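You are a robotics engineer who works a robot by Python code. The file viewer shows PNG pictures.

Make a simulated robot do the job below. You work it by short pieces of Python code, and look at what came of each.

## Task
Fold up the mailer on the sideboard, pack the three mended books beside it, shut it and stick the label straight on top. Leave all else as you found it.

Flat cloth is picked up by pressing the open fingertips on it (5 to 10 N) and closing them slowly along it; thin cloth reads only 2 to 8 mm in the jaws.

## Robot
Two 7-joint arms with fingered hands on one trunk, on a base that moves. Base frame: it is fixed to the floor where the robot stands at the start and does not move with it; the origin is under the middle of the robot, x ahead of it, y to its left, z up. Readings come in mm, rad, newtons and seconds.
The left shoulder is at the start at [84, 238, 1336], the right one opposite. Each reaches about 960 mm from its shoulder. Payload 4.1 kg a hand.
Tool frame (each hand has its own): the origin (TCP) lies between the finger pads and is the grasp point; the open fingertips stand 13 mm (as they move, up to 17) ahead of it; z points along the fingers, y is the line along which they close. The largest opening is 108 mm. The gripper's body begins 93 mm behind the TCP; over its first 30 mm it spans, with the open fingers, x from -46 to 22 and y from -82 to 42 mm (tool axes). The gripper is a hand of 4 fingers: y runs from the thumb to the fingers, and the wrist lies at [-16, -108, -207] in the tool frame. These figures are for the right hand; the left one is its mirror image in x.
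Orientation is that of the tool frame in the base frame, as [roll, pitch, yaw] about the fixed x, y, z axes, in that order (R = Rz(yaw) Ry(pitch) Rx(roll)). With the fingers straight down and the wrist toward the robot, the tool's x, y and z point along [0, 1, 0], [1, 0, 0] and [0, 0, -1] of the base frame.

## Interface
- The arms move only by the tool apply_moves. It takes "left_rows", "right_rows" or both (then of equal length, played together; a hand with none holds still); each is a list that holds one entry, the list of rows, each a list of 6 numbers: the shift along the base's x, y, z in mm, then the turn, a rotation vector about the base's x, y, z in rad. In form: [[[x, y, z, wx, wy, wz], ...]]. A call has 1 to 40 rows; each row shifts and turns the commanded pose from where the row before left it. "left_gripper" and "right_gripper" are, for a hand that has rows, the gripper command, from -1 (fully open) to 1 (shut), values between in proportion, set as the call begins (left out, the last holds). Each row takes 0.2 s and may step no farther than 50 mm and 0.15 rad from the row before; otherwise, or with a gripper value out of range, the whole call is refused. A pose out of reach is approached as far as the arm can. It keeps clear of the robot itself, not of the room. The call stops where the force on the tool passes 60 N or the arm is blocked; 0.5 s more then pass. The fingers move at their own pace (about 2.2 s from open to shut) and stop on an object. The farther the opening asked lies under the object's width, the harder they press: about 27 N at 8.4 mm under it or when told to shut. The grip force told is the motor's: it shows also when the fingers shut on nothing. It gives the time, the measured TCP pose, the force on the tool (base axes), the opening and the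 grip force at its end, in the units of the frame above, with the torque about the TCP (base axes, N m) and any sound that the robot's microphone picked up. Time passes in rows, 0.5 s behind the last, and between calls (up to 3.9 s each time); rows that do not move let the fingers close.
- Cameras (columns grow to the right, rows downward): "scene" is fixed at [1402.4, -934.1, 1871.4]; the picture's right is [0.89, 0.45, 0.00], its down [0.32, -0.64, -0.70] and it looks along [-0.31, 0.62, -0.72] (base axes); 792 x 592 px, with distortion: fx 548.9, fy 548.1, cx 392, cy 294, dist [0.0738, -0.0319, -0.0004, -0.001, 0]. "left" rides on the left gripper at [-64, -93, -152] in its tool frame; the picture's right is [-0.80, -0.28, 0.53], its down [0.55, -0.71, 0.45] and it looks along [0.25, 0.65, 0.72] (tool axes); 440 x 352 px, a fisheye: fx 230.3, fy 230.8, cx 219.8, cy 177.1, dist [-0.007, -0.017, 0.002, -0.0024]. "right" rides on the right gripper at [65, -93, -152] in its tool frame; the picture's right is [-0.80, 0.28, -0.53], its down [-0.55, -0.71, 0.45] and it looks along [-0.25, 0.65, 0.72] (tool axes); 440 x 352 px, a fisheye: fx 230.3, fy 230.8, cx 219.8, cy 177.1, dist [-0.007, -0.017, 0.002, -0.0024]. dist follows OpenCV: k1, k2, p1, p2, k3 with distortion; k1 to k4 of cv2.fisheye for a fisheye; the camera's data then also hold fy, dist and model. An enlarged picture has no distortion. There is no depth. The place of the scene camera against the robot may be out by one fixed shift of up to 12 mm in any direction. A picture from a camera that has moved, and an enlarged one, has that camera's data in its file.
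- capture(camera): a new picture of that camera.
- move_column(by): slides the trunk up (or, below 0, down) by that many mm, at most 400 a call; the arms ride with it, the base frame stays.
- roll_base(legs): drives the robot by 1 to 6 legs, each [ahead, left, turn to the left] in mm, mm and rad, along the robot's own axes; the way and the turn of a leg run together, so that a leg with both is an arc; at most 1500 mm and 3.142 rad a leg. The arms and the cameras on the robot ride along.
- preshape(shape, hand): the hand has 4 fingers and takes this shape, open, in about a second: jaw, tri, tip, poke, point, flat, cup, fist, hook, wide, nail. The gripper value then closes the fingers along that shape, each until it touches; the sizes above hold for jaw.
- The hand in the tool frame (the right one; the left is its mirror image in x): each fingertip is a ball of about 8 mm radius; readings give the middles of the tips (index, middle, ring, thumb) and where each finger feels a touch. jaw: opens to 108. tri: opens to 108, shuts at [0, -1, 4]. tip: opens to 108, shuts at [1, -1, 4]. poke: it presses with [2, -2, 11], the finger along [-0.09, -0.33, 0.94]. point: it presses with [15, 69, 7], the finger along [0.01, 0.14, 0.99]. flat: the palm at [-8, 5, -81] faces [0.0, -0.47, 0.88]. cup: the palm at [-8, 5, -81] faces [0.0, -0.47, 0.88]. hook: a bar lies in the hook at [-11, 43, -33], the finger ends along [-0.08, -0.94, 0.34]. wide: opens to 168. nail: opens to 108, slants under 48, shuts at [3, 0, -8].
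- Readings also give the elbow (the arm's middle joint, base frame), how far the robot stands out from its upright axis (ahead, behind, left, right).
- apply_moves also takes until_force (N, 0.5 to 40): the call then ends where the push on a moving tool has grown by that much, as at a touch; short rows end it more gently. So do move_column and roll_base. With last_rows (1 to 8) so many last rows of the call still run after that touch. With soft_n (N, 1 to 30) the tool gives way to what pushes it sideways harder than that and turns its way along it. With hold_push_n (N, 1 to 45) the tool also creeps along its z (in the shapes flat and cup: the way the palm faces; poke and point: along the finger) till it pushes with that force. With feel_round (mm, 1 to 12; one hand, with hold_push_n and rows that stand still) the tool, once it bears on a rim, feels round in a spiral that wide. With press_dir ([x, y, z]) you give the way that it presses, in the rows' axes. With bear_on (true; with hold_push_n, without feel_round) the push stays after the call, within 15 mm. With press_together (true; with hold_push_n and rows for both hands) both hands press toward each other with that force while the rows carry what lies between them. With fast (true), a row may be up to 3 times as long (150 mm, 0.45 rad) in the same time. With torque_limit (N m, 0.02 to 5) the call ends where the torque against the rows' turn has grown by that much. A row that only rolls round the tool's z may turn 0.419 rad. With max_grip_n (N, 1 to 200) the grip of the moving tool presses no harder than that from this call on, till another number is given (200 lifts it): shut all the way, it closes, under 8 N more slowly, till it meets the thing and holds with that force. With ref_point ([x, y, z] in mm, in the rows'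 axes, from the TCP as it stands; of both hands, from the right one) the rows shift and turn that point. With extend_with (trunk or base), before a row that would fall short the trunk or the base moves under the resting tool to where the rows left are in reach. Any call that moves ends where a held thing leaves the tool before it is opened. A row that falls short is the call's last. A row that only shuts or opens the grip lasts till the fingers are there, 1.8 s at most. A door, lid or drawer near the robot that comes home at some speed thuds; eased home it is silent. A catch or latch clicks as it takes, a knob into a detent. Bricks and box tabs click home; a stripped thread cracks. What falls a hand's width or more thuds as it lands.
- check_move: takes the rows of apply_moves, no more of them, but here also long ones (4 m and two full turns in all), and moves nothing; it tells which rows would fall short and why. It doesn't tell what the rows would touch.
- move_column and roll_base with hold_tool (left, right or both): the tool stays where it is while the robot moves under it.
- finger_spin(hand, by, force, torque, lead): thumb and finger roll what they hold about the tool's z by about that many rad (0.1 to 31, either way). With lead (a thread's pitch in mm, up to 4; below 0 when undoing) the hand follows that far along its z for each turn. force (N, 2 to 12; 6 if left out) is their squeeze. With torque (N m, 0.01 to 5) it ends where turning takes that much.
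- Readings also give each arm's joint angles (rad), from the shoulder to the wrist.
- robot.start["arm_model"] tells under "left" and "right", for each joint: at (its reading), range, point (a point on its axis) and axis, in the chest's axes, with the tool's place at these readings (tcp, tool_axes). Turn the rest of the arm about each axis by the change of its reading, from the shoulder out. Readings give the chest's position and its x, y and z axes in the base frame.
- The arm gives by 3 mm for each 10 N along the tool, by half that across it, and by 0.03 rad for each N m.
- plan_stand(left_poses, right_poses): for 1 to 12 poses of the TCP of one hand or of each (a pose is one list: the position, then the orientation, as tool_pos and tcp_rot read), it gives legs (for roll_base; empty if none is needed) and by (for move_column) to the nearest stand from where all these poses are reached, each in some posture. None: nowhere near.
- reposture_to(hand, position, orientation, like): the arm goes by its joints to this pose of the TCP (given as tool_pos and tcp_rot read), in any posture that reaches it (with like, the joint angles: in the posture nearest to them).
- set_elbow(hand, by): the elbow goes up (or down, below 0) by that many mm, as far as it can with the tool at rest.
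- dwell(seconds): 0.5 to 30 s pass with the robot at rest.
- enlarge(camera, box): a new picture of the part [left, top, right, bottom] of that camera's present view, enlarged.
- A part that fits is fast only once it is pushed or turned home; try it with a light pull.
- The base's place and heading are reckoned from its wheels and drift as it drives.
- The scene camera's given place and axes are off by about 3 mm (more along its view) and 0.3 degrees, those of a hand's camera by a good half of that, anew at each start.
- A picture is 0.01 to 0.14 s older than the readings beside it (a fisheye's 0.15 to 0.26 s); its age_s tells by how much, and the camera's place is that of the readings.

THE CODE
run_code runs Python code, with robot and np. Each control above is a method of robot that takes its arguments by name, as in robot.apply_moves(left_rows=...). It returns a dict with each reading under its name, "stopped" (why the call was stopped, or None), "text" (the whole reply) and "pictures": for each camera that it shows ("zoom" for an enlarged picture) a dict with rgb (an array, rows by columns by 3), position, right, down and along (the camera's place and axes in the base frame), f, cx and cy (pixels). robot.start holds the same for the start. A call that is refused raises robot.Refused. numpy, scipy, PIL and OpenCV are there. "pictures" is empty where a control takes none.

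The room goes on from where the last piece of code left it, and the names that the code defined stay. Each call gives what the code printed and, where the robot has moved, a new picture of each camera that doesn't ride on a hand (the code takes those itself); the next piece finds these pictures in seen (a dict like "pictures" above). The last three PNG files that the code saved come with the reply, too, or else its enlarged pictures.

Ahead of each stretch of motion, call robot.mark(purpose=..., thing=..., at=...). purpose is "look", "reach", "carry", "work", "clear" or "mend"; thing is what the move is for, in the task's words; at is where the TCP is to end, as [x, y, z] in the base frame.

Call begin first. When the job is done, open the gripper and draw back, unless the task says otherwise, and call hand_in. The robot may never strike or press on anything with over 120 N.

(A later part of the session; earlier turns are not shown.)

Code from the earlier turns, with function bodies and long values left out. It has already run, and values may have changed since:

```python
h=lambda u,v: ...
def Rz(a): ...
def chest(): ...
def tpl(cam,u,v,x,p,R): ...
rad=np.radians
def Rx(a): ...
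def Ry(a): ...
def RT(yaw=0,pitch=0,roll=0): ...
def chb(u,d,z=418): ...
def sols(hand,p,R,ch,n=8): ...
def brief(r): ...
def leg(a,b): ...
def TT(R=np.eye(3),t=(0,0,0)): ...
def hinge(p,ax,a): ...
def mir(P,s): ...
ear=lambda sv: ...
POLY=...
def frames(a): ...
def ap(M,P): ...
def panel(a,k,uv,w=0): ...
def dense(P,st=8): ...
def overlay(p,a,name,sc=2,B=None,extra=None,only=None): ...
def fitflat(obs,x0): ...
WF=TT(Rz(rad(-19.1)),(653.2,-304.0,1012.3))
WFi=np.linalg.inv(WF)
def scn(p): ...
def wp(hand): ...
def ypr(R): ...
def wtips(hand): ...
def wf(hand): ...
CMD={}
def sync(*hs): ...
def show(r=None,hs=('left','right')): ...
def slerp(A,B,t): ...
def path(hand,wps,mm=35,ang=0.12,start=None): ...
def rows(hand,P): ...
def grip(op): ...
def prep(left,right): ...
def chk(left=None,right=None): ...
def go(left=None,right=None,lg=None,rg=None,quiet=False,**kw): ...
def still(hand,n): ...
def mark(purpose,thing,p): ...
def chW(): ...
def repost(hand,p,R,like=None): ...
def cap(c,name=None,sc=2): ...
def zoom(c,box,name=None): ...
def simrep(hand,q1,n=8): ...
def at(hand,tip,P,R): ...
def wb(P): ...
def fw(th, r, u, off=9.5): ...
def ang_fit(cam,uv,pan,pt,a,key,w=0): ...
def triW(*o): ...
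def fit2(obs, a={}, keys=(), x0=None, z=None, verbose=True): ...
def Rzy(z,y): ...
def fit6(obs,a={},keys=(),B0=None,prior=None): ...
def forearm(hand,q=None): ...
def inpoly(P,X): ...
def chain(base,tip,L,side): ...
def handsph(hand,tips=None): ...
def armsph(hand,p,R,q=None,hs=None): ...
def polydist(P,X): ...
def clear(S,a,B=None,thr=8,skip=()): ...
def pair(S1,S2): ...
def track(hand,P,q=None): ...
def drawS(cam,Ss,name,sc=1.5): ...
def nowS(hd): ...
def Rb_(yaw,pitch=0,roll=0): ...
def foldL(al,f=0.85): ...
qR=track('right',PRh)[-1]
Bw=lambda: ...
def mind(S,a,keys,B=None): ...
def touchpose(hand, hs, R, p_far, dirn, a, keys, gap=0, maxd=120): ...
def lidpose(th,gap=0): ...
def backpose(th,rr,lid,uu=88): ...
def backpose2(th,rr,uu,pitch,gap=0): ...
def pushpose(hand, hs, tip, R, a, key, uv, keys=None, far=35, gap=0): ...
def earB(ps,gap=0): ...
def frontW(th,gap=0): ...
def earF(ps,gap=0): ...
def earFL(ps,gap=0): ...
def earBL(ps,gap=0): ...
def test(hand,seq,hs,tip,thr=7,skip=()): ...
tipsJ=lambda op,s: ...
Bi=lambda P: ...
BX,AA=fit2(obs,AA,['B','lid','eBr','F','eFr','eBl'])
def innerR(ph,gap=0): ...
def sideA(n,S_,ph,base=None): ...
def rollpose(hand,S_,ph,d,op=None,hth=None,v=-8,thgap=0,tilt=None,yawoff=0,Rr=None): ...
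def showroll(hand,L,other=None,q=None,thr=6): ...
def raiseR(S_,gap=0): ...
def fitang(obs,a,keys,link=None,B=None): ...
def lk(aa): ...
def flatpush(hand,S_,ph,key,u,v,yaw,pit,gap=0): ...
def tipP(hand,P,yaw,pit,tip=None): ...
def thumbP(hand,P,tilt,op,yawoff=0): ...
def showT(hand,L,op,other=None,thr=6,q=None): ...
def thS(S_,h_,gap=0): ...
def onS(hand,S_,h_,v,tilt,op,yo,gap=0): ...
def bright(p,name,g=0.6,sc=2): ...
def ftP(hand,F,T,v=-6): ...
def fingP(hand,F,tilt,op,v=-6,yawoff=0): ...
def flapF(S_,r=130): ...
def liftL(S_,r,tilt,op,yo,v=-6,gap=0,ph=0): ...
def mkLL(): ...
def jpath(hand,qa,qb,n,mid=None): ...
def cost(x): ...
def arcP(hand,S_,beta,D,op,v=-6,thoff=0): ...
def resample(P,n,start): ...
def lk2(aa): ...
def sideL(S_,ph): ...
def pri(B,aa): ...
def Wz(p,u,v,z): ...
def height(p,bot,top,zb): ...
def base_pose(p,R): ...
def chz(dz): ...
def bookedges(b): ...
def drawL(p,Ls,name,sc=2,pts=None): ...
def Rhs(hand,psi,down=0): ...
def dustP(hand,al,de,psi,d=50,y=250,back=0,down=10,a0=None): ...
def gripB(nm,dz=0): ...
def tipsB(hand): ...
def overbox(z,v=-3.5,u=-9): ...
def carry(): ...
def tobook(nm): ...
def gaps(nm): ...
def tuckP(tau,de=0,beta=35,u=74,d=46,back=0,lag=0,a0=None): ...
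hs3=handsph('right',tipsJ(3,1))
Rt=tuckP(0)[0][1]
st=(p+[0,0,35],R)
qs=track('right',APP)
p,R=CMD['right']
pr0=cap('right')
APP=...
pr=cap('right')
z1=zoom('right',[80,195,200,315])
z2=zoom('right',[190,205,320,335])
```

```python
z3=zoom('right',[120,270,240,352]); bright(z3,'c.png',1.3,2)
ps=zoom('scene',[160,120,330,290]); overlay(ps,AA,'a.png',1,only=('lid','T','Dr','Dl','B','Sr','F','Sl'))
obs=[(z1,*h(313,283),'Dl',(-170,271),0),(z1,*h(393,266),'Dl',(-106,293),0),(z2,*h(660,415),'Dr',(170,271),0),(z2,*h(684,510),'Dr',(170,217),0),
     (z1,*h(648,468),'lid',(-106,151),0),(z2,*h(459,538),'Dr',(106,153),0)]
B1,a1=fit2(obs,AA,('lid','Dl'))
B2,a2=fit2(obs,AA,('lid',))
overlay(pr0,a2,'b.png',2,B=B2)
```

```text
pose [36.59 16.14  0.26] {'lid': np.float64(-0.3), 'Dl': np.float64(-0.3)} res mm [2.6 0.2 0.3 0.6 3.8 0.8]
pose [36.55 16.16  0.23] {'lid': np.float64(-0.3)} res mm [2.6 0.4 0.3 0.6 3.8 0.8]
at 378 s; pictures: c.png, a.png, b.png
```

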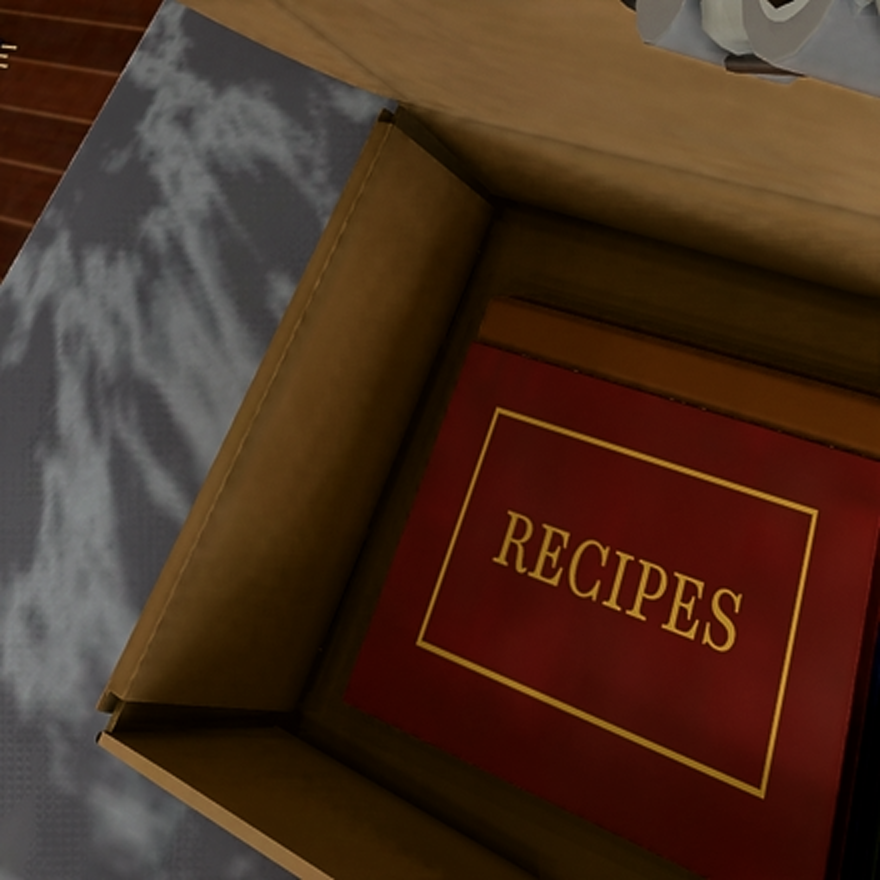

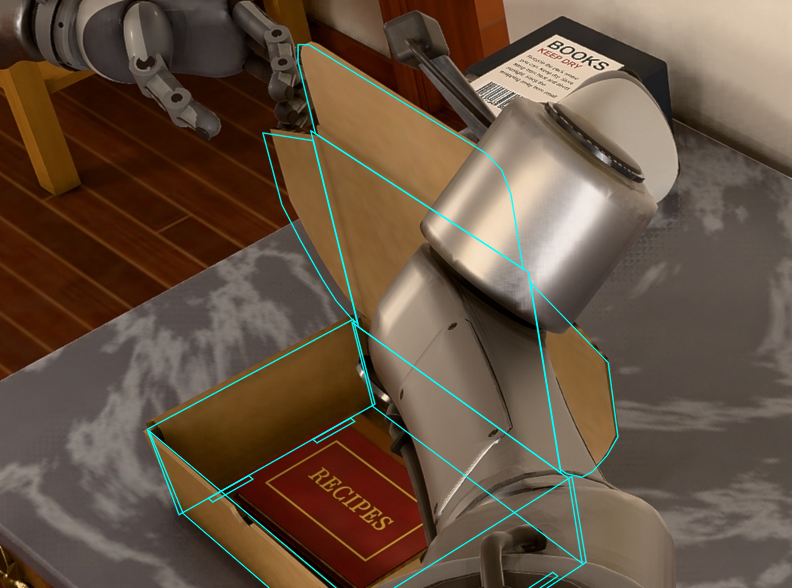

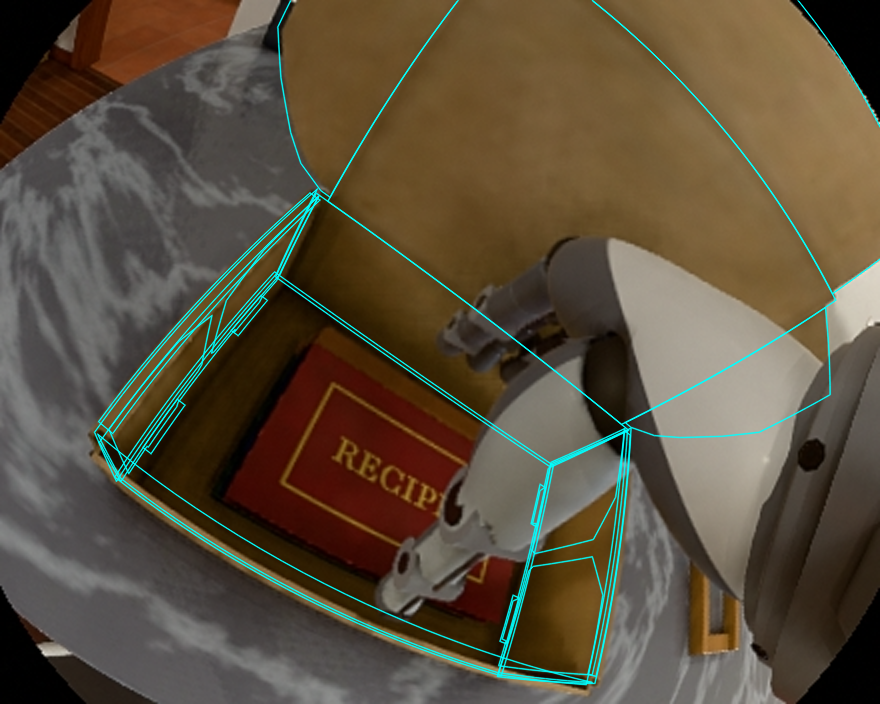

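```python
print(POLY['F'])
obs2=obs[:4]+[obs[5]]+[(z3,*h(107,733),'F',(-113.5,-150),0),(pr0,*h(97,452),'F',(-113.5,-150),0),(pr0,*h(590,688),'F',(113.5,-150),0),(z3,*h(300,712),'base',(-108,-76),0),(z3,*h(494,202),'base',(-108,76),0)]
B1,a1=fit2(obs2,AA,('lid','Dl','F'))
overlay(z3,a1,'a.png',2,B=B1,only=('F','base','Rl','lid','B')); overlay(z1,a1,'b.png',2,B=B1,only=('lid','T','Dl','Dr','B'))
```

```text
[(-113.5, -77), (113.5, -77), (113.5, -150), (-113.5, -150)]
pose [38.03 16.27  0.63] {'lid': np.float64(-0.1), 'Dl': np.float64(-1.4), 'F': np.float64(84.0)} res mm [1.9 1.3 1.3 1.1 1.4 2.  1.8 1.9 5.8 7.3]
at 378 s; pictures: a.png, b.png
```

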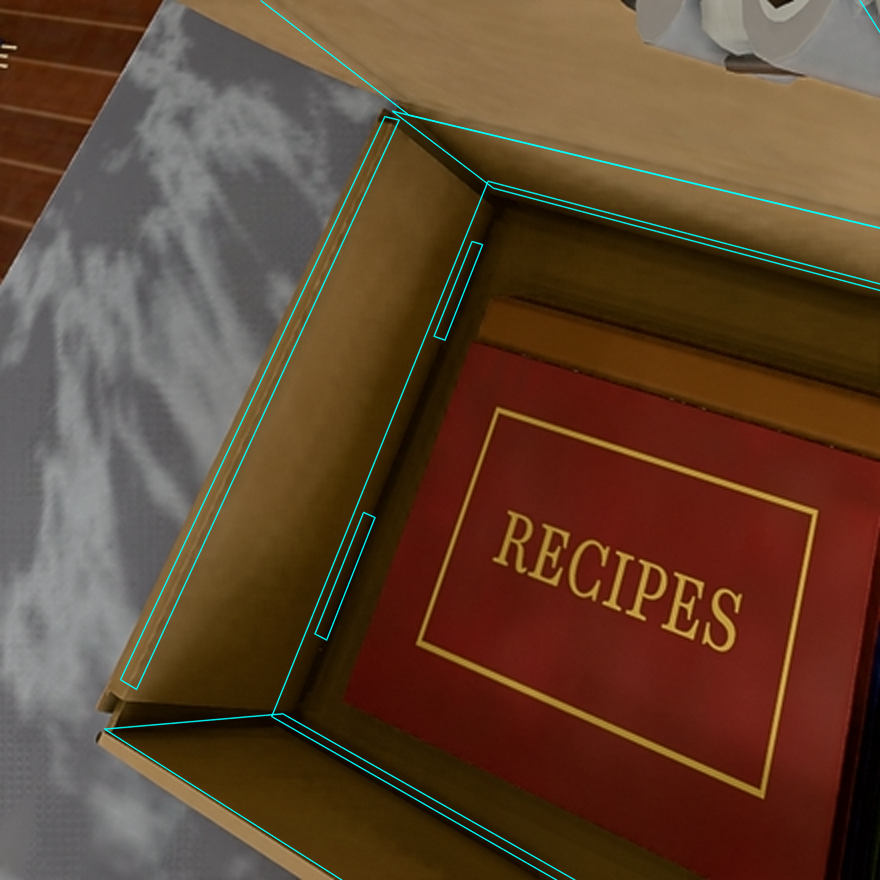

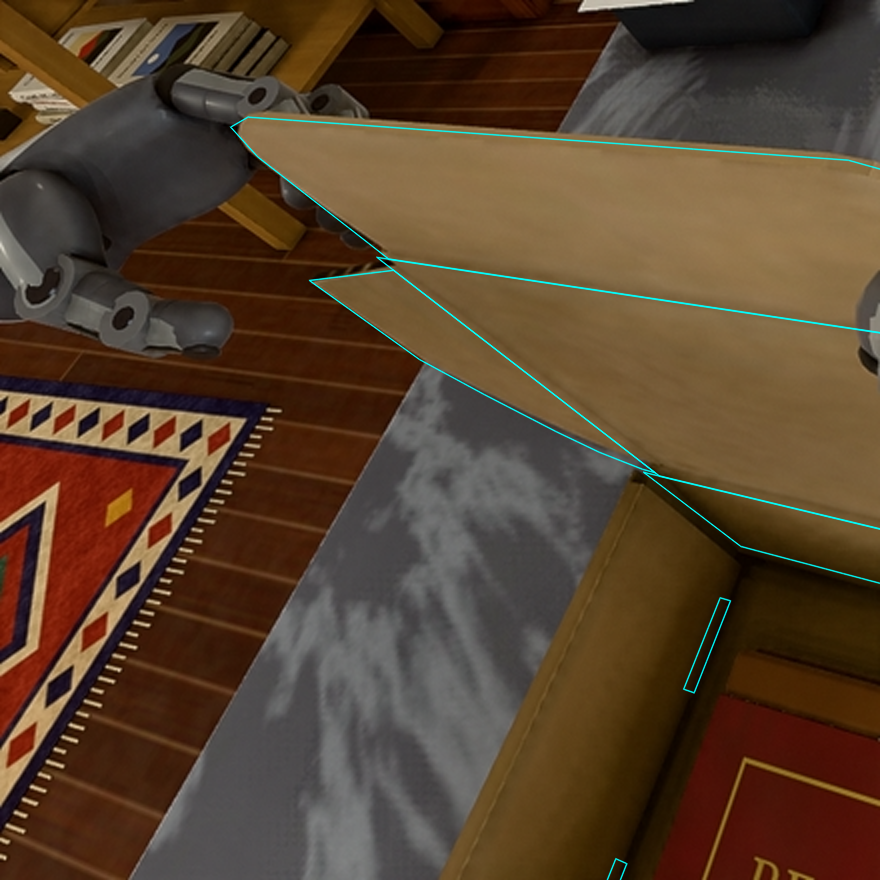

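```python
obs3=obs2+[(z2,*h(487,545),'B',(113.5,150),0)]
B1,a1=fit2(obs2,AA,('lid','Dl','F','B'))
BX=B1; AA={**a1,'Dr':0,'T':0}
print(AA, wb(panel(AA,'lid',[(0,150),(0,300)],-1.5)[0]), wb(panel(AA,'lid',[(0,300)],-1.5)[0]), wb(panel(AA,'F',[(0,-150)],0)[0]))
overlay(z2,AA,'a.png',2,only=('lid','T','Dl','Dr','B','Rr'))
print(tuckP(0)[0][0], CMD['right'][0])
```

```text
pose [38.06 17.09  0.84] {'lid': np.float64(-2.9), 'Dl': np.float64(-2.2), 'F': np.float64(83.6), 'B': np.float64(91.6)} res mm [2.  1.5 1.6 0.6 0.5 1.5 1.7 1.6 4.9 7.8]
{'B': np.float64(91.59969338316365), 'F': np.float64(83.59712911881893), 'lid': np.float64(-2.9451770993234314), 'eBr': 90, 'eFr': 90, 'eFl': 90, 'eBl': 90, 'Sr': 90, 'Rr': 90, 'Ir': 90, 'Sl': 90, 'Rl': 90, 'Il': 90, 'Dl': np.float64(-2.1741365285529857), 'Dr': 0, 'T': 0} [36.96 92.04 71.97] [ 36.91  95.56 221.93] [ 39.29 -66.55  71.71]
[113.75  97.82 269.92] [142.72  96.96 290.64]
at 378 s; pictures: a.png
```

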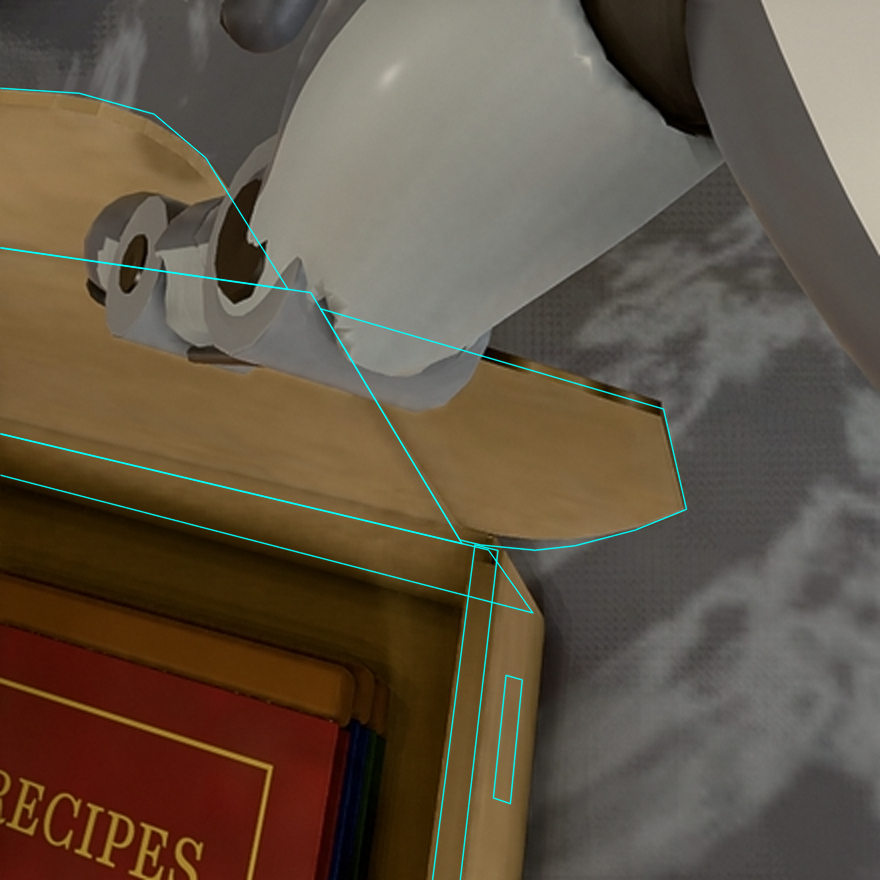

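```python
B0=WFi@BX
BX=WF@TT(Rz(rad(0.9)),(38.0,14.7,B0[2,3])); AA.update(B=89,lid=0.7,F=86.5,Dl=-3,Dr=0,T=0)
print(tuckP(0)[0][0])
r=go(right=path('right',[(*tuckP(0)[0],12)]),rg=grip(22))
r=go(right=still('right',2),rg=1,max_grip_n=12)
pr=cap('right'); overlay(pr,AA,'a.png',2,extra=tipsB('right'),only=('lid','T','Dl','Dr','B','F'))
```

```text
[113.61  95.21 269.99]
t 379.0 stopped: None ["right joints allow a turn about the tool's z of: [2.618, -6.283]"]
  R [112.7  95.3 268.8] ypr [-0.6 -1.5 55.1] err [-0.9  0.1 -1.2] F [ 0.6 -0.3  0.9] open 24.4 g 0.0 q [ 1.06  1.2  -1.25  2.18  0.56 -0.45  2.11] elb [ 575. -208.  397.]
t 380.9 stopped: None ['left_mean force: [0.13, -0.09, -0.03]', 'right_mean force: [0.08, -0.08, 0.01]', 'right_touch: [[9.4, -1.0, 5.7], [-9.5, -0.8, 3.9], [-26.9, -0.7, 0.1], [0.8, -4.6, 3.6]]', "right joints allow a turn about the tool's z of: [2.618, -6.283]"]
  R [112.8  95.3 268.9] ypr [-0.2 -1.2 55.1] err [-0.8  0.1 -1.1] F [0.5 1.4 0.4] open 0.0 g 12.3 q [ 1.05  1.2  -1.25  2.18  0.56 -0.45  2.11] elb [ 577. -205.  399.]
at 381 s; pictures: scene, a.png
```

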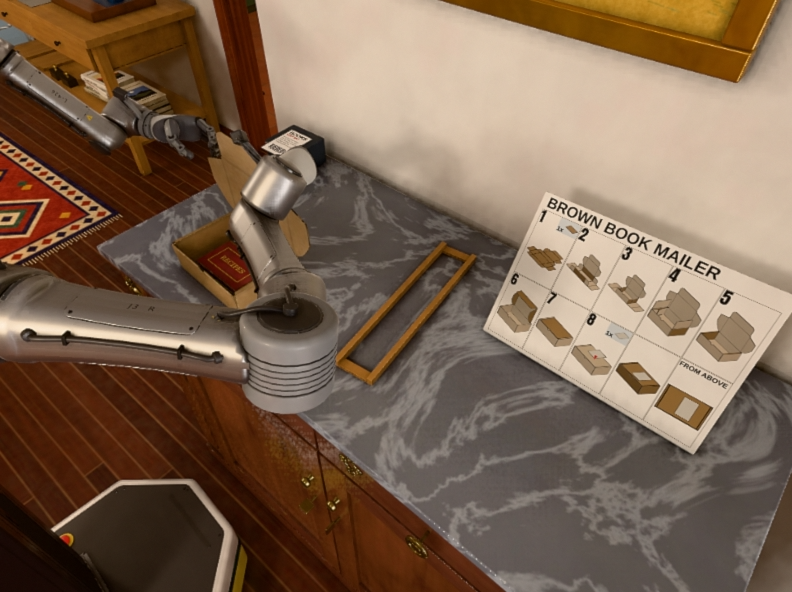

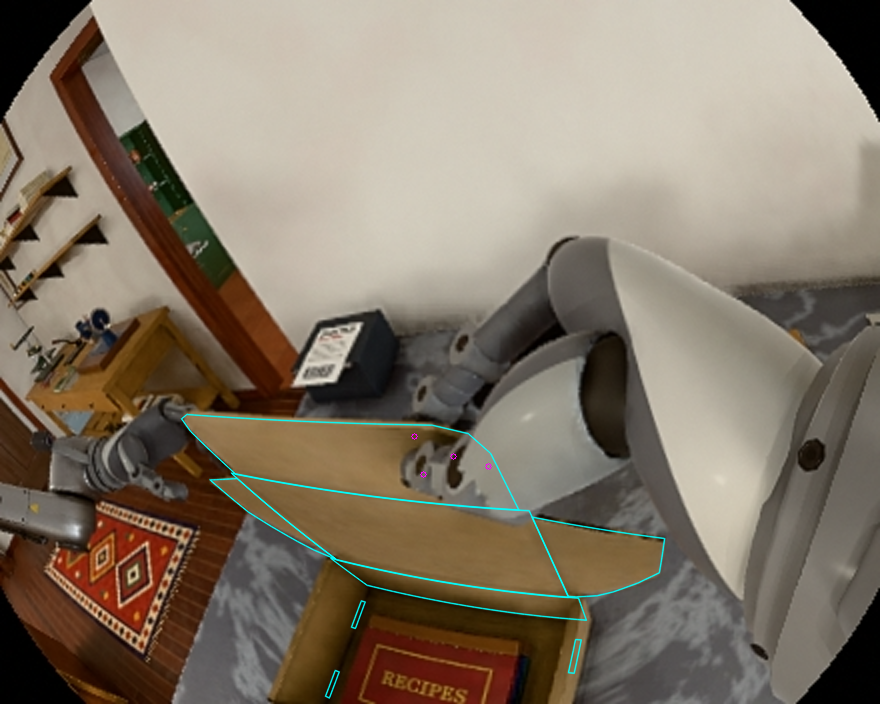

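```python
def tP(t,**k):
    (p,R),a=tuckP(t,**k); return (p+R@[0,2.5,0]*min(1,t/20),R)
mark('work','tuck flap of the mailer',tP(105)[0])
r=go(right=[tP(t) for t in (4,10,17,24.5,32,40,48,55)])
pr=cap('right'); overlay(pr,{**AA,'T':55},'a.png',2,extra=tipsB('right'),only=('lid','T','Dl','Dr','B','F'))
pl=zoom('left',[170,140,400,352]);overlay(pl,{**AA,'T':55},'b.png',2,only=('lid','T','Dr','Dl','B','Sl'))
```

```text
t 383.0 stopped: None ['right_touch: [[10.8, 4.6, 5.0], [-8.9, 0.4, 4.9], [-26.5, -2.4, -1.2], [0.0, 0.9, 3.2]]', "right joints allow a turn about the tool's z of: [2.269, -5.061]"]
  R [114.2  52.6 255.7] ypr [50.  68.  28.5] err [-0.  -4.7  3.9] F [ 1.1 -3.  11. ] open 0.0 g 11.8 q [ 0.21  0.63 -0.53  2.02 -0.59 -0.02  1.76] elb [ 483. -349.  116.]
at 384 s; pictures: scene, a.png, b.png
```

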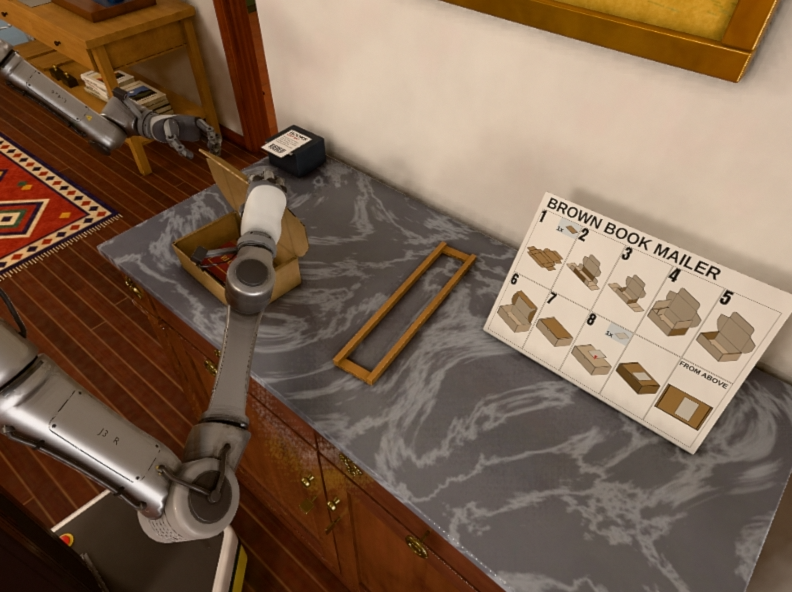

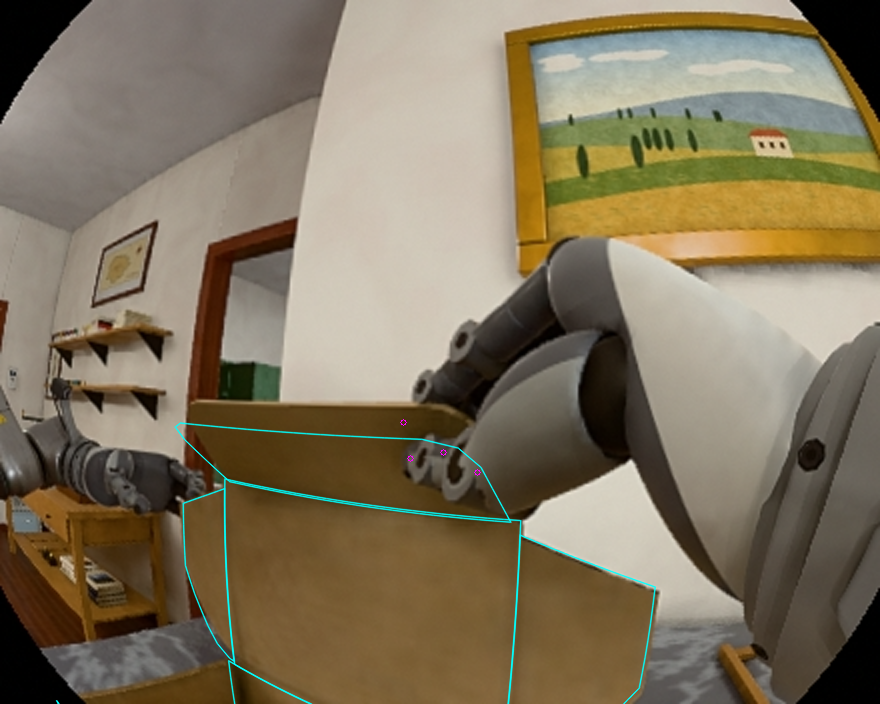

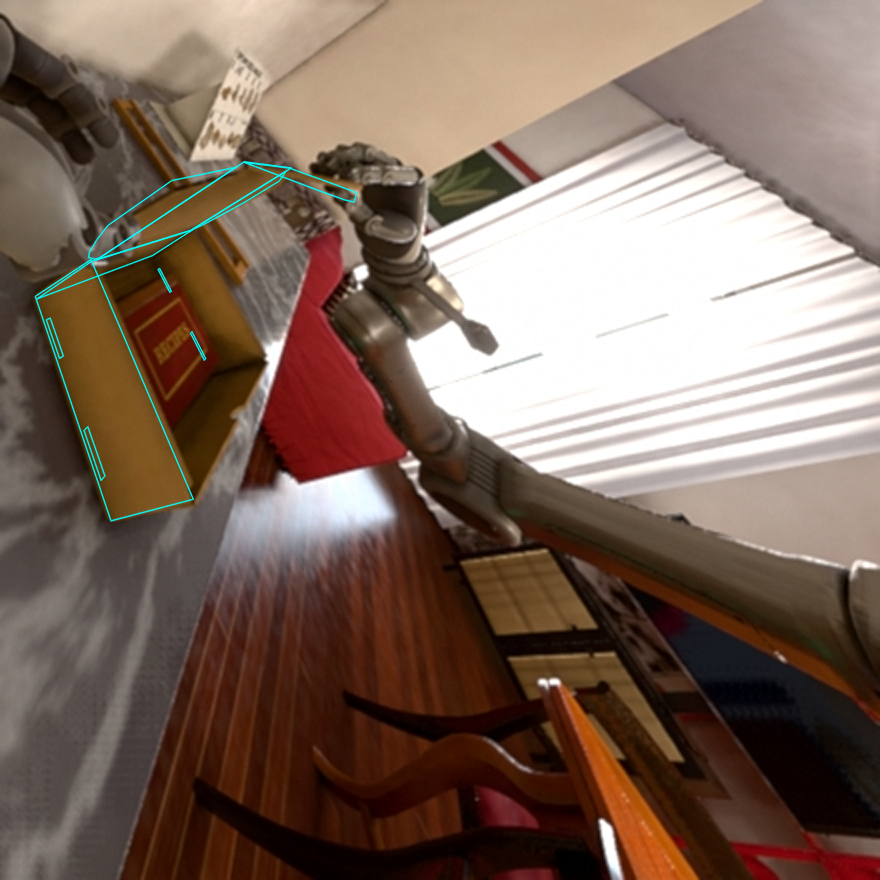

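```python
print([l for l in r['text'].split('\n') if 'torque' in l])
seq=[tP(t,lag=(t-55)*0.12) for t in (63,71,79,87,95,102,108,112)]
qs=track('right',seq)
S=armsph('right',*seq[-1],qs[-1],hs3); print(qs[-1],[ (n,c.round()) for c,n in zip(S[0],S[2]) if n in('wrist','fore')][:5],clear(S,{**AA,'T':108},thr=15,skip=('tip0','tip1','tip2','tip3')))
_=chk(right=seq)
r=go(right=seq)
pr=cap('right'); overlay(pr,{**AA,'T':105},'a.png',2,extra=tipsB('right'),only=('lid','T','Dl','Dr','B','F'))
pl=zoom('left',[200,170,340,310]);overlay(pl,{**AA,'T':105},'b.png',2,only=('lid','T','Dr','Dl','B','Sl'))
```

```text
['left_wrist_torque: [0.01, -0.01, -0.02]', 'right_wrist_torque: [-0.01, 0.1, -0.01]']
[ 0.18  0.18 -0.25  1.48 -0.46  1.08  0.78] [('wrist', array([309., -18.,  88.])), ('fore', array([255., -32.,  43.])), ('fore', array([266., -78.,  44.])), ('fore', array([ 277., -124.,   46.])), ('fore', array([ 288., -170.,   48.]))] fore-table:-4 wrist-books:5 th-T:5 f2-T:6 f0-T:7 f1-T:8
check 8 rows: every row is in reach
right fingertips at the last pose, as now bent (base frame): [[767.0, -298.0, 1226.0], [782.0, -287.0, 1227.0], [798.0, -280.0, 1228.0], [775.0, -291.0, 1212.0]]
t 385.7 stopped: None ['right_touch: [[7.9, 1.6, 4.7], [-9.1, -0.6, 3.9], [-27.6, -0.8, -0.8], [1.7, -3.2, 3.7]]', "right joints allow a turn about the tool's z of: [3.84, -6.283]", 'the right forearm leant on something, up to 54 N', 'hardest press of base, trunk or arm so far: 53 N']
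  R [113.6  41.4 213.2] ypr [ 54.6  99.2 -12.4] err [-0.7 -8.3  6.3] F [ 1.2 -0.7  2.5] open 0.0 g 12.1 q [ 0.18  0.22 -0.3   1.53 -0.39  1.03  0.74] elb [ 346. -354.   50.]
at 386 s; hardest press of base, trunk or arm so far: 53 N; pictures: scene, a.png, b.png
```

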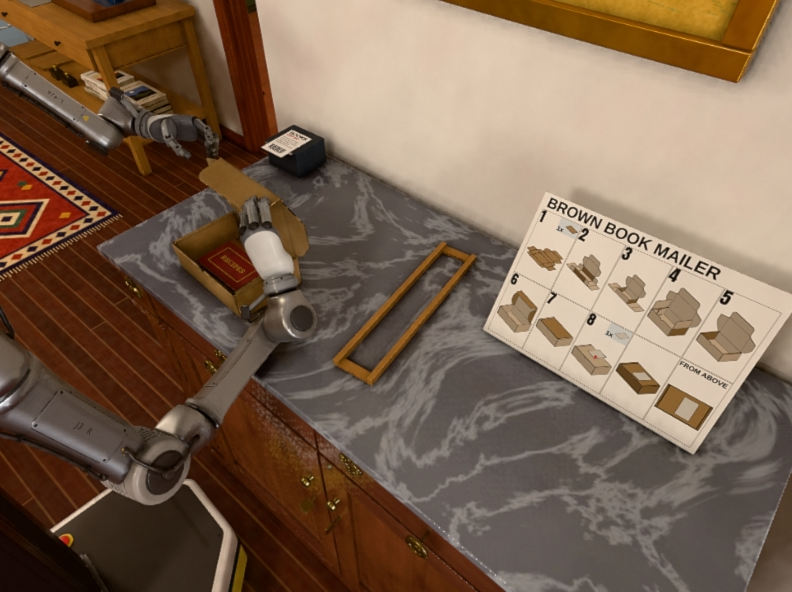

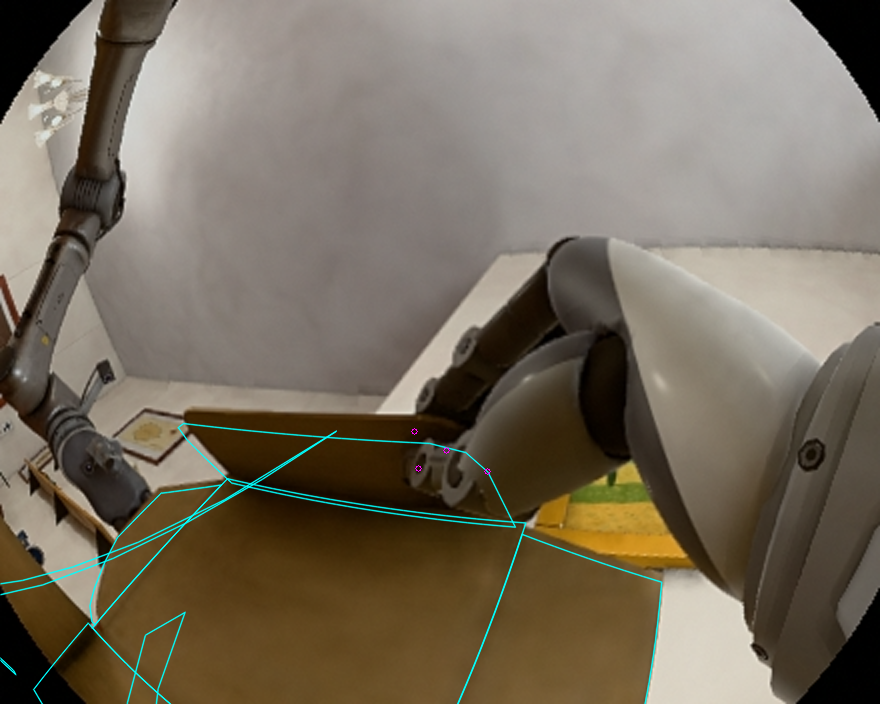

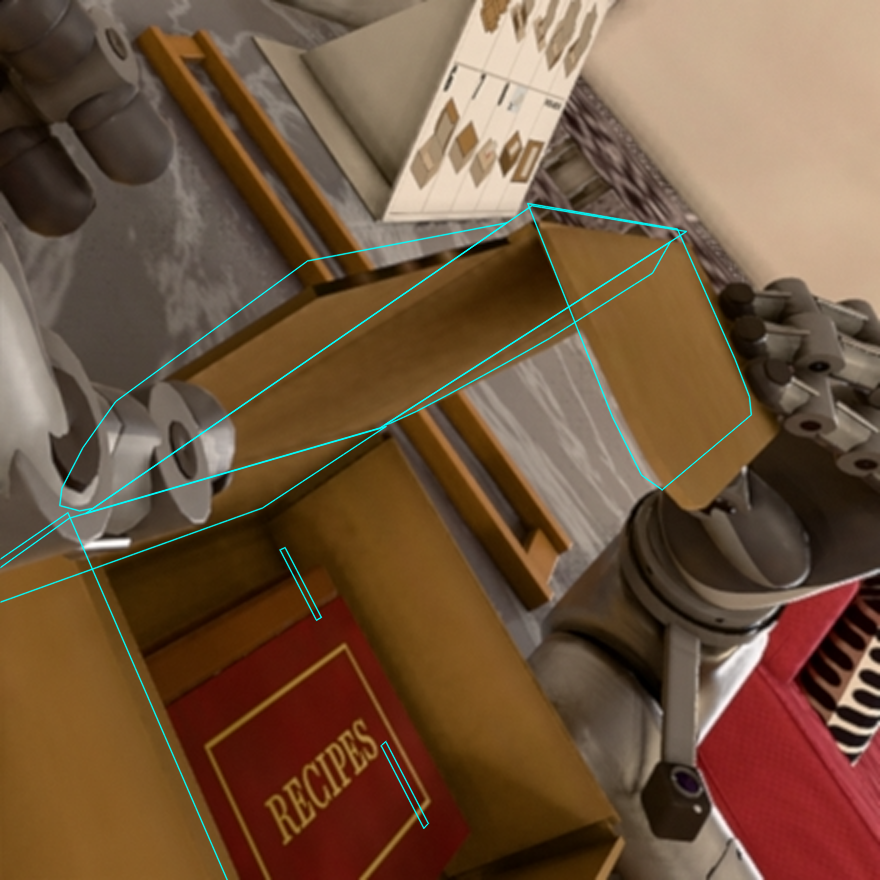

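```python
def audit(hand,seq,a,op=None,q=None,thr=12,skip=(),show=True):
    s=1 if hand=='right' else -1
    qs=track(hand,seq,q); bad=False
    for i,((p_,R_),q_) in enumerate(zip(seq,qs)):
        aa=a[i] if isinstance(a,list) else a; o=op[i] if isinstance(op,(list,np.ndarray)) else op
        S=armsph(hand,p_,R_,q_,handsph(hand,None if o is None else tipsJ(o,s))); c=clear(S,aa,thr=thr,skip=skip)
        lo=min(cc[2]-rr for cc,rr,n in zip(*S) if n in('wrist','fore','upper') and cc[1]>-150-rr)
        if show: print(i,Bi(p_).round(),q_,'armlow %.0f'%lo,c)
    return qs
AT={**AA,'T':49}
back=[tP(t,lag=(t-55)*0.12) for t in (104,96,88,80,72,64)]
(pa,Ra)=tP(58,back=30); (pb,Rb2)=tP(50,back=62)
Dg=dustP('right',0,0,0,d=48,back=42,a0=AT)[0]
out=path('right',[(pa,Ra,16),(pb,Rb2,20),(wb([185,35,250]),slerp(Rb2,Dg[1],.45)),(wb([212,66,205]),slerp(Rb2,Dg[1],.85),25),(Dg[0]+[4,0,4],Dg[1],20)],start=back[-1],mm=30,ang=0.14)
SEQ=back+out
aa=[{**AA,'T':t} for t in (95,82,70,58,49,49)]+[AT]*len(out)
qs=audit('right',SEQ,aa,op=[6,15,24,33,36,36]+[36]*len(out))
```

```text
0 [ 77.  32. 213.] [ 0.17  0.25 -0.32  1.57 -0.38  0.9   0.83] armlow 4 tip0-T:-4 tip1-T:-3 tip2-T:-3 f0-T:3 f2-T:5 f1-T:6 tip3-T:6 fore-table:10 th-T:11
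1 [ 77.  31. 219.] [ 0.14  0.29 -0.34  1.67 -0.38  0.75  0.93] armlow 14 tip0-T:-4 tip1-T:-2 tip2-T:-0 f0-T:2 f1-T:7 f2-T:7
2 [ 77.  31. 226.] [ 0.13  0.33 -0.36  1.75 -0.38  0.59  1.03] armlow 34 tip0-T:-4 tip1-T:-0 f0-T:2 tip2-T:3 f1-T:8 f2-T:10
3 [ 77.  32. 233.] [ 0.13  0.38 -0.39  1.83 -0.38  0.44  1.14] armlow 50 tip0-T:-4 f0-T:1 tip1-T:1 tip2-T:5 f1-T:8 f2-T:11
4 [ 77.  34. 239.] [ 0.14  0.45 -0.43  1.9  -0.38  0.28  1.25] armlow 68 tip0-T:-4 f0-T:1 tip1-T:2 tip2-T:6 f1-T:9 f2-T:12
5 [ 77.  37. 245.] [ 0.17  0.53 -0.48  1.96 -0.35  0.13  1.37] armlow 87 tip0-T:4 tip1-T:8 f0-T:9 tip2-T:11
6 [ 89.  31. 252.] [ 0.17  0.59 -0.48  2.01 -0.33  0.08  1.41] armlow 99 tip0-T:6 tip1-T:9 tip2-T:12 f0-T:12
7 [101.  25. 258.] [ 0.17  0.65 -0.48  2.06 -0.3   0.04  1.46] armlow 111 tip0-T:10 tip1-T:11
8 [115.  21. 268.] [ 0.18  0.74 -0.49  2.11 -0.25 -0.03  1.53] armlow 131 
9 [128.  17. 277.] [ 0.19  0.83 -0.5   2.16 -0.2  -0.09  1.59] armlow 151 
10 [142.  21. 271.] [ 0.19  0.89 -0.5   2.14 -0.11 -0.07  1.65] armlow 156 
11 [156.  26. 264.] [ 0.2   0.94 -0.51  2.12 -0.02 -0.04  1.7 ] armlow 161 
12 [171.  30. 257.] [ 0.21  1.   -0.53  2.09  0.08 -0.    1.75] armlow 166 
13 [185.  35. 250.] [ 0.23  1.07 -0.57  2.06  0.18  0.04  1.79] armlow 172 
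14 [194.  45. 235.] [ 0.29  1.12 -0.65  2.01  0.3   0.1   1.83] armlow 165 
15 [203.  56. 220.] [ 0.37  1.17 -0.77  1.94  0.41  0.17  1.88] armlow 157 
16 [212.  66. 205.] [ 0.48  1.22 -0.93  1.88  0.51  0.26  1.94] armlow 147 
17 [207.  72. 194.] [ 0.55  1.22 -1.03  1.84  0.57  0.29  1.96] armlow 139 
18 [203.  79. 183.] [ 0.63  1.21 -1.13  1.81  0.62  0.33  1.99] armlow 131
at 386 s; hardest press of base, trunk or arm so far: 53 N; pictures: none, as the robot has not moved
```

```python
mark('reach','right dust flap of the mailer',dustP('right',0,0,0,d=48,a0=AT)[0][0])
r=go(right=SEQ,rg=grip(36))
pr=cap('right'); overlay(pr,AT,'a.png',2,extra=tipsB('right'),only=('lid','T','Dl','Dr','B','F','Rl','Rr'))
pl=zoom('left',[170,170,350,350]);overlay(pl,AT,'b.png',2,only=('lid','T','Dr','Dl','B','Sl','F'))
```

```text
t 390.0 stopped: None ["right joints allow a turn about the tool's z of: [1.047, -2.269]", 'the right forearm leant on something, up to 59 N', 'hardest press of base, trunk or arm so far: 59 N']
  R [239.8  94.8 182.9] ypr [-1.5 -2.6 79.9] err [ 0.2 -1.8 -1. ] F [ 0.3 -0.9  0.2] open 36.4 g 0.0 q [ 0.5   1.18 -0.97  1.82  0.33  0.29  2.22] elb [ 605. -299.  291.]
at 390 s; hardest press of base, trunk or arm so far: 59 N; pictures: scene, a.png, b.png
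```

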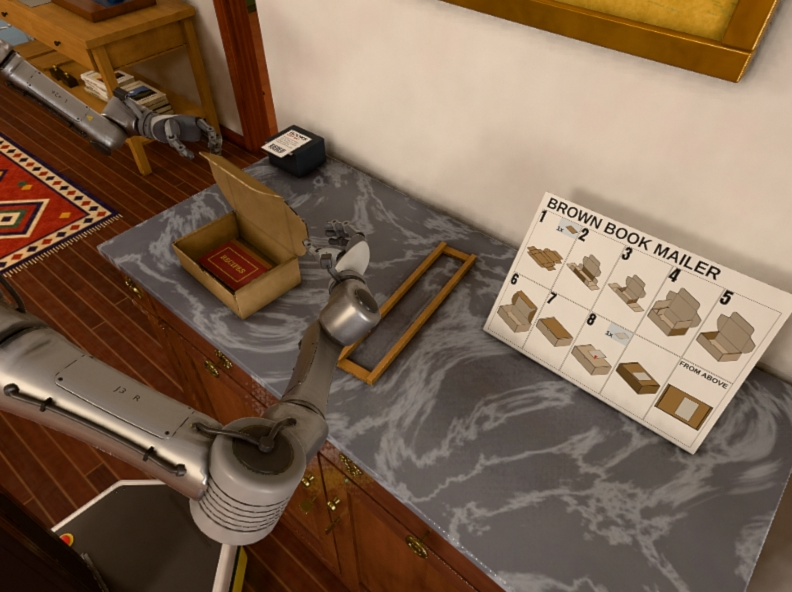

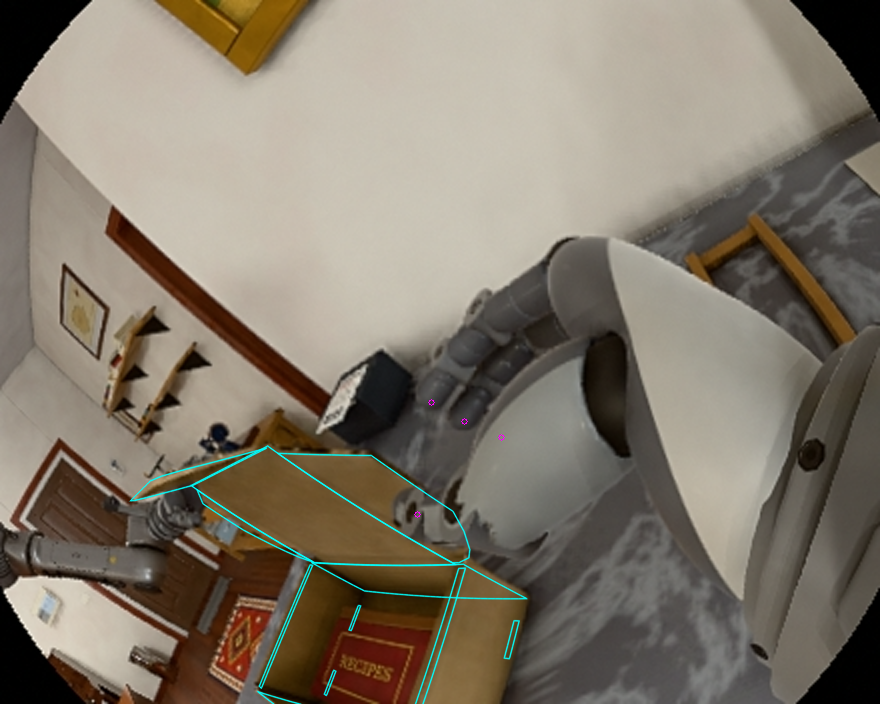

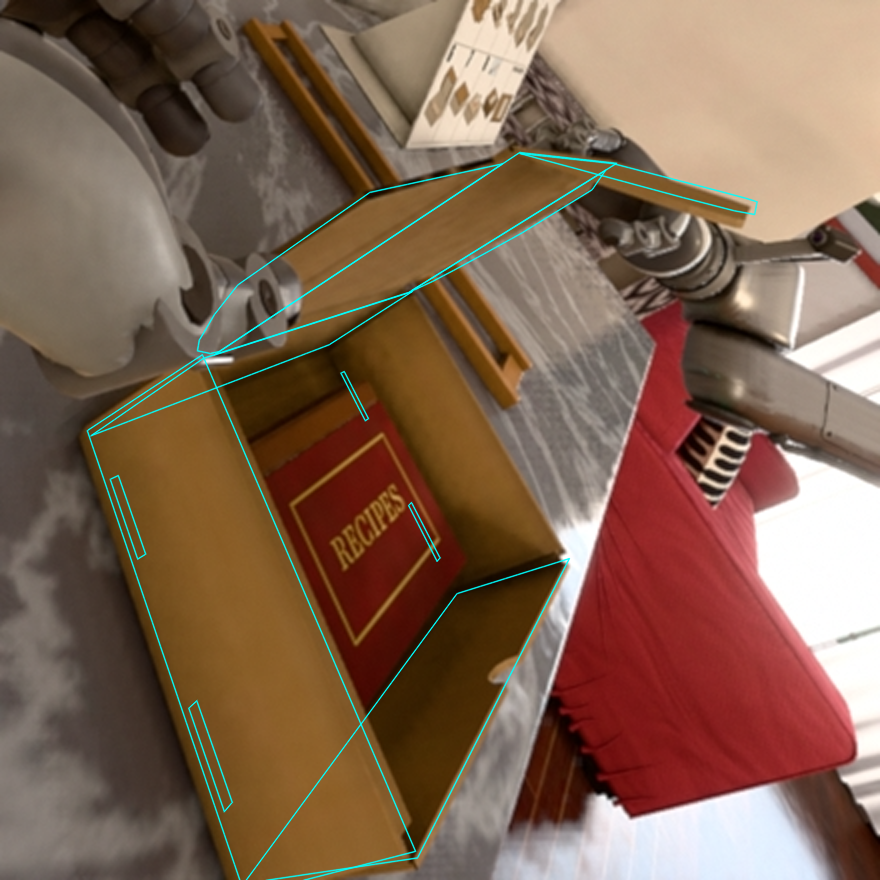

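```python
AT={**AA,'T':53}
def R2seq(hand,als,des,psim=60,d=47,al_end=97,dn0=10,dn1=2):
    out=[];aa=[]
    for al,de in zip(als,des):
        psi=psim*(1-(1-min(al,al_end)/al_end)**1.7)
        P,a=dustP(hand,al,de,psi,d=d,down=dn0+(dn1-dn0)*de/40,a0=AT); out.append(P); aa.append({**a,'Dr':min(al,91),'Dl':min(al,91)})
    return out,aa
als=[0,5,12,20,28,37,46,55,65,75,85,92,97]+[97]*8; des=[0]*13+[4,9,14,20,26,32,37,42]
SR,aa=R2seq('right',als,des); SL,_=R2seq('left',als,des)
inL=path('left',[(*dustP('left',0,0,-4,d=47,back=30,a0=AT)[0],15),(*SL[0],12)]); inR=path('right',[(*SR[0],9)])
print(len(inL),len(inR))
qL=audit('left',inL+SL,[AT]*len(inL)+aa,op=3,skip=('tip0','tip1','tip2','tip3'),thr=8)
qR=audit('right',inR+SR,[AT]*len(inR)+aa,op=3,skip=('tip0','tip1','tip2','tip3'),thr=8)
for i in range(8,len(SL),2):
    print(i,pair(armsph('left',*SL[i],qL[len(inL)+i],handsph('left',tipsJ(3,-1))),armsph('right',*SR[i],qR[len(inR)+i],hs3)))
```

```text
6 6
0 [-205.   88.  181.] [ 1.19  1.25 -1.89  1.78  0.99  0.68  1.76] armlow 139 
1 [-196.   84.  179.] [ 1.1   1.27 -1.75  1.86  1.09  0.56  1.64] armlow 144 
2 [-186.   81.  177.] [ 1.    1.28 -1.6   1.95  1.25  0.45  1.46] armlow 142 
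3 [-176.   80.  176.] [ 0.94  1.27 -1.5   1.98  1.36  0.39  1.34] armlow 138 f0-Dl:6
4 [-166.   80.  174.] [ 0.89  1.26 -1.4   2.01  1.51  0.32  1.19] armlow 133 f0-Dl:4 f2-Dl:6 f1-Dl:6 th-Dl:7
5 [-156.   79.  172.] [ 0.86  1.24 -1.34  2.03  1.7   0.29  1.  ] armlow 128 f0-Dl:4 f2-Dl:5 f1-Dl:6 th-Dl:8
6 [-156.   79.  172.] [ 0.85  1.24 -1.32  2.03  1.7   0.28  0.99] armlow 128 th-Dl:5 f0-Dl:7 f2-Dl:8
7 [-156.   74.  172.] [ 0.92  1.26 -1.38  2.09  2.07  0.37  0.68] armlow 123 th-Dl:5 f0-Dl:7 f2-Dl:8
8 [-155.   68.  172.] [ 1.01  1.27 -1.49  2.16  2.32  0.55  0.49] armlow 120 th-Dl:5 f0-Dl:7 f2-Dl:8
9 [-153.   62.  172.] [ 1.05  1.25 -1.55  2.24  2.48  0.75  0.36] armlow 119 th-Dl:5 f0-Dl:7 f2-Dl:8
10 [-151.   55.  172.] [ 1.06  1.22 -1.57  2.3   2.58  0.94  0.27] armlow 118 th-Dl:5 f0-Dl:7
11 [-146.   49.  172.] [ 1.04  1.16 -1.55  2.35  2.66  1.15  0.19] armlow 118 th-Dl:4 f0-Dl:7
12 [-141.   43.  172.] [ 1.    1.1  -1.5   2.38  2.71  1.32  0.11] armlow 117 th-Dl:4 f0-Dl:7
13 [-135.   38.  172.] [ 0.93  1.03 -1.41  2.4   2.74  1.47  0.03] armlow 117 th-Dl:3 f0-Dl:7
14 [-128.   34.  172.] [ 0.84  0.94 -1.3   2.41  2.73  1.59 -0.08] armlow 117 th-Dl:2 f0-Dl:7
15 [-120.   31.  172.] [ 0.73  0.85 -1.18  2.41  2.68  1.66 -0.21] armlow 117 th-Dl:1 f0-Dl:7
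16 [-112.   29.  172.] [ 0.61  0.76 -1.06  2.4   2.62  1.68 -0.34] armlow 118 th-Dl:-1 f0-Dl:7
17 [-106.   29.  172.] [ 0.51  0.68 -0.95  2.4   2.57  1.64 -0.45] armlow 118 th-Dl:-1 f0-Dl:6 f1-Dl:8
18 [-102.   29.  172.] [ 0.43  0.62 -0.87  2.39  2.54  1.58 -0.54] armlow 119 f0-Dl:2 th-Dl:3 f1-Dl:4 f2-Dl:7
19 [-102.   22.  169.] [ 0.34  0.58 -0.82  2.4   2.49  1.51 -0.59] armlow 113 f0-Dl:2 th-Dl:3 f1-Dl:4 f2-Dl:7
Traceback (most recent call last):
  File "code194", line 12, in <module>
    qL=audit('left',inL+SL,[AT]*len(inL)+aa,op=3,skip=('tip0','tip1','tip2','tip3'),thr=8)
  File "code192", line 7, in audit
    lo=min(cc[2]-rr for cc,rr,n in zip(*S) if n in('wrist','fore','upper') and cc[1]>-150-rr)
ValueError: min() iterable argument is empty
at 390 s; hardest press of base, trunk or arm so far: 59 N; pictures: none, as the robot has not moved
```

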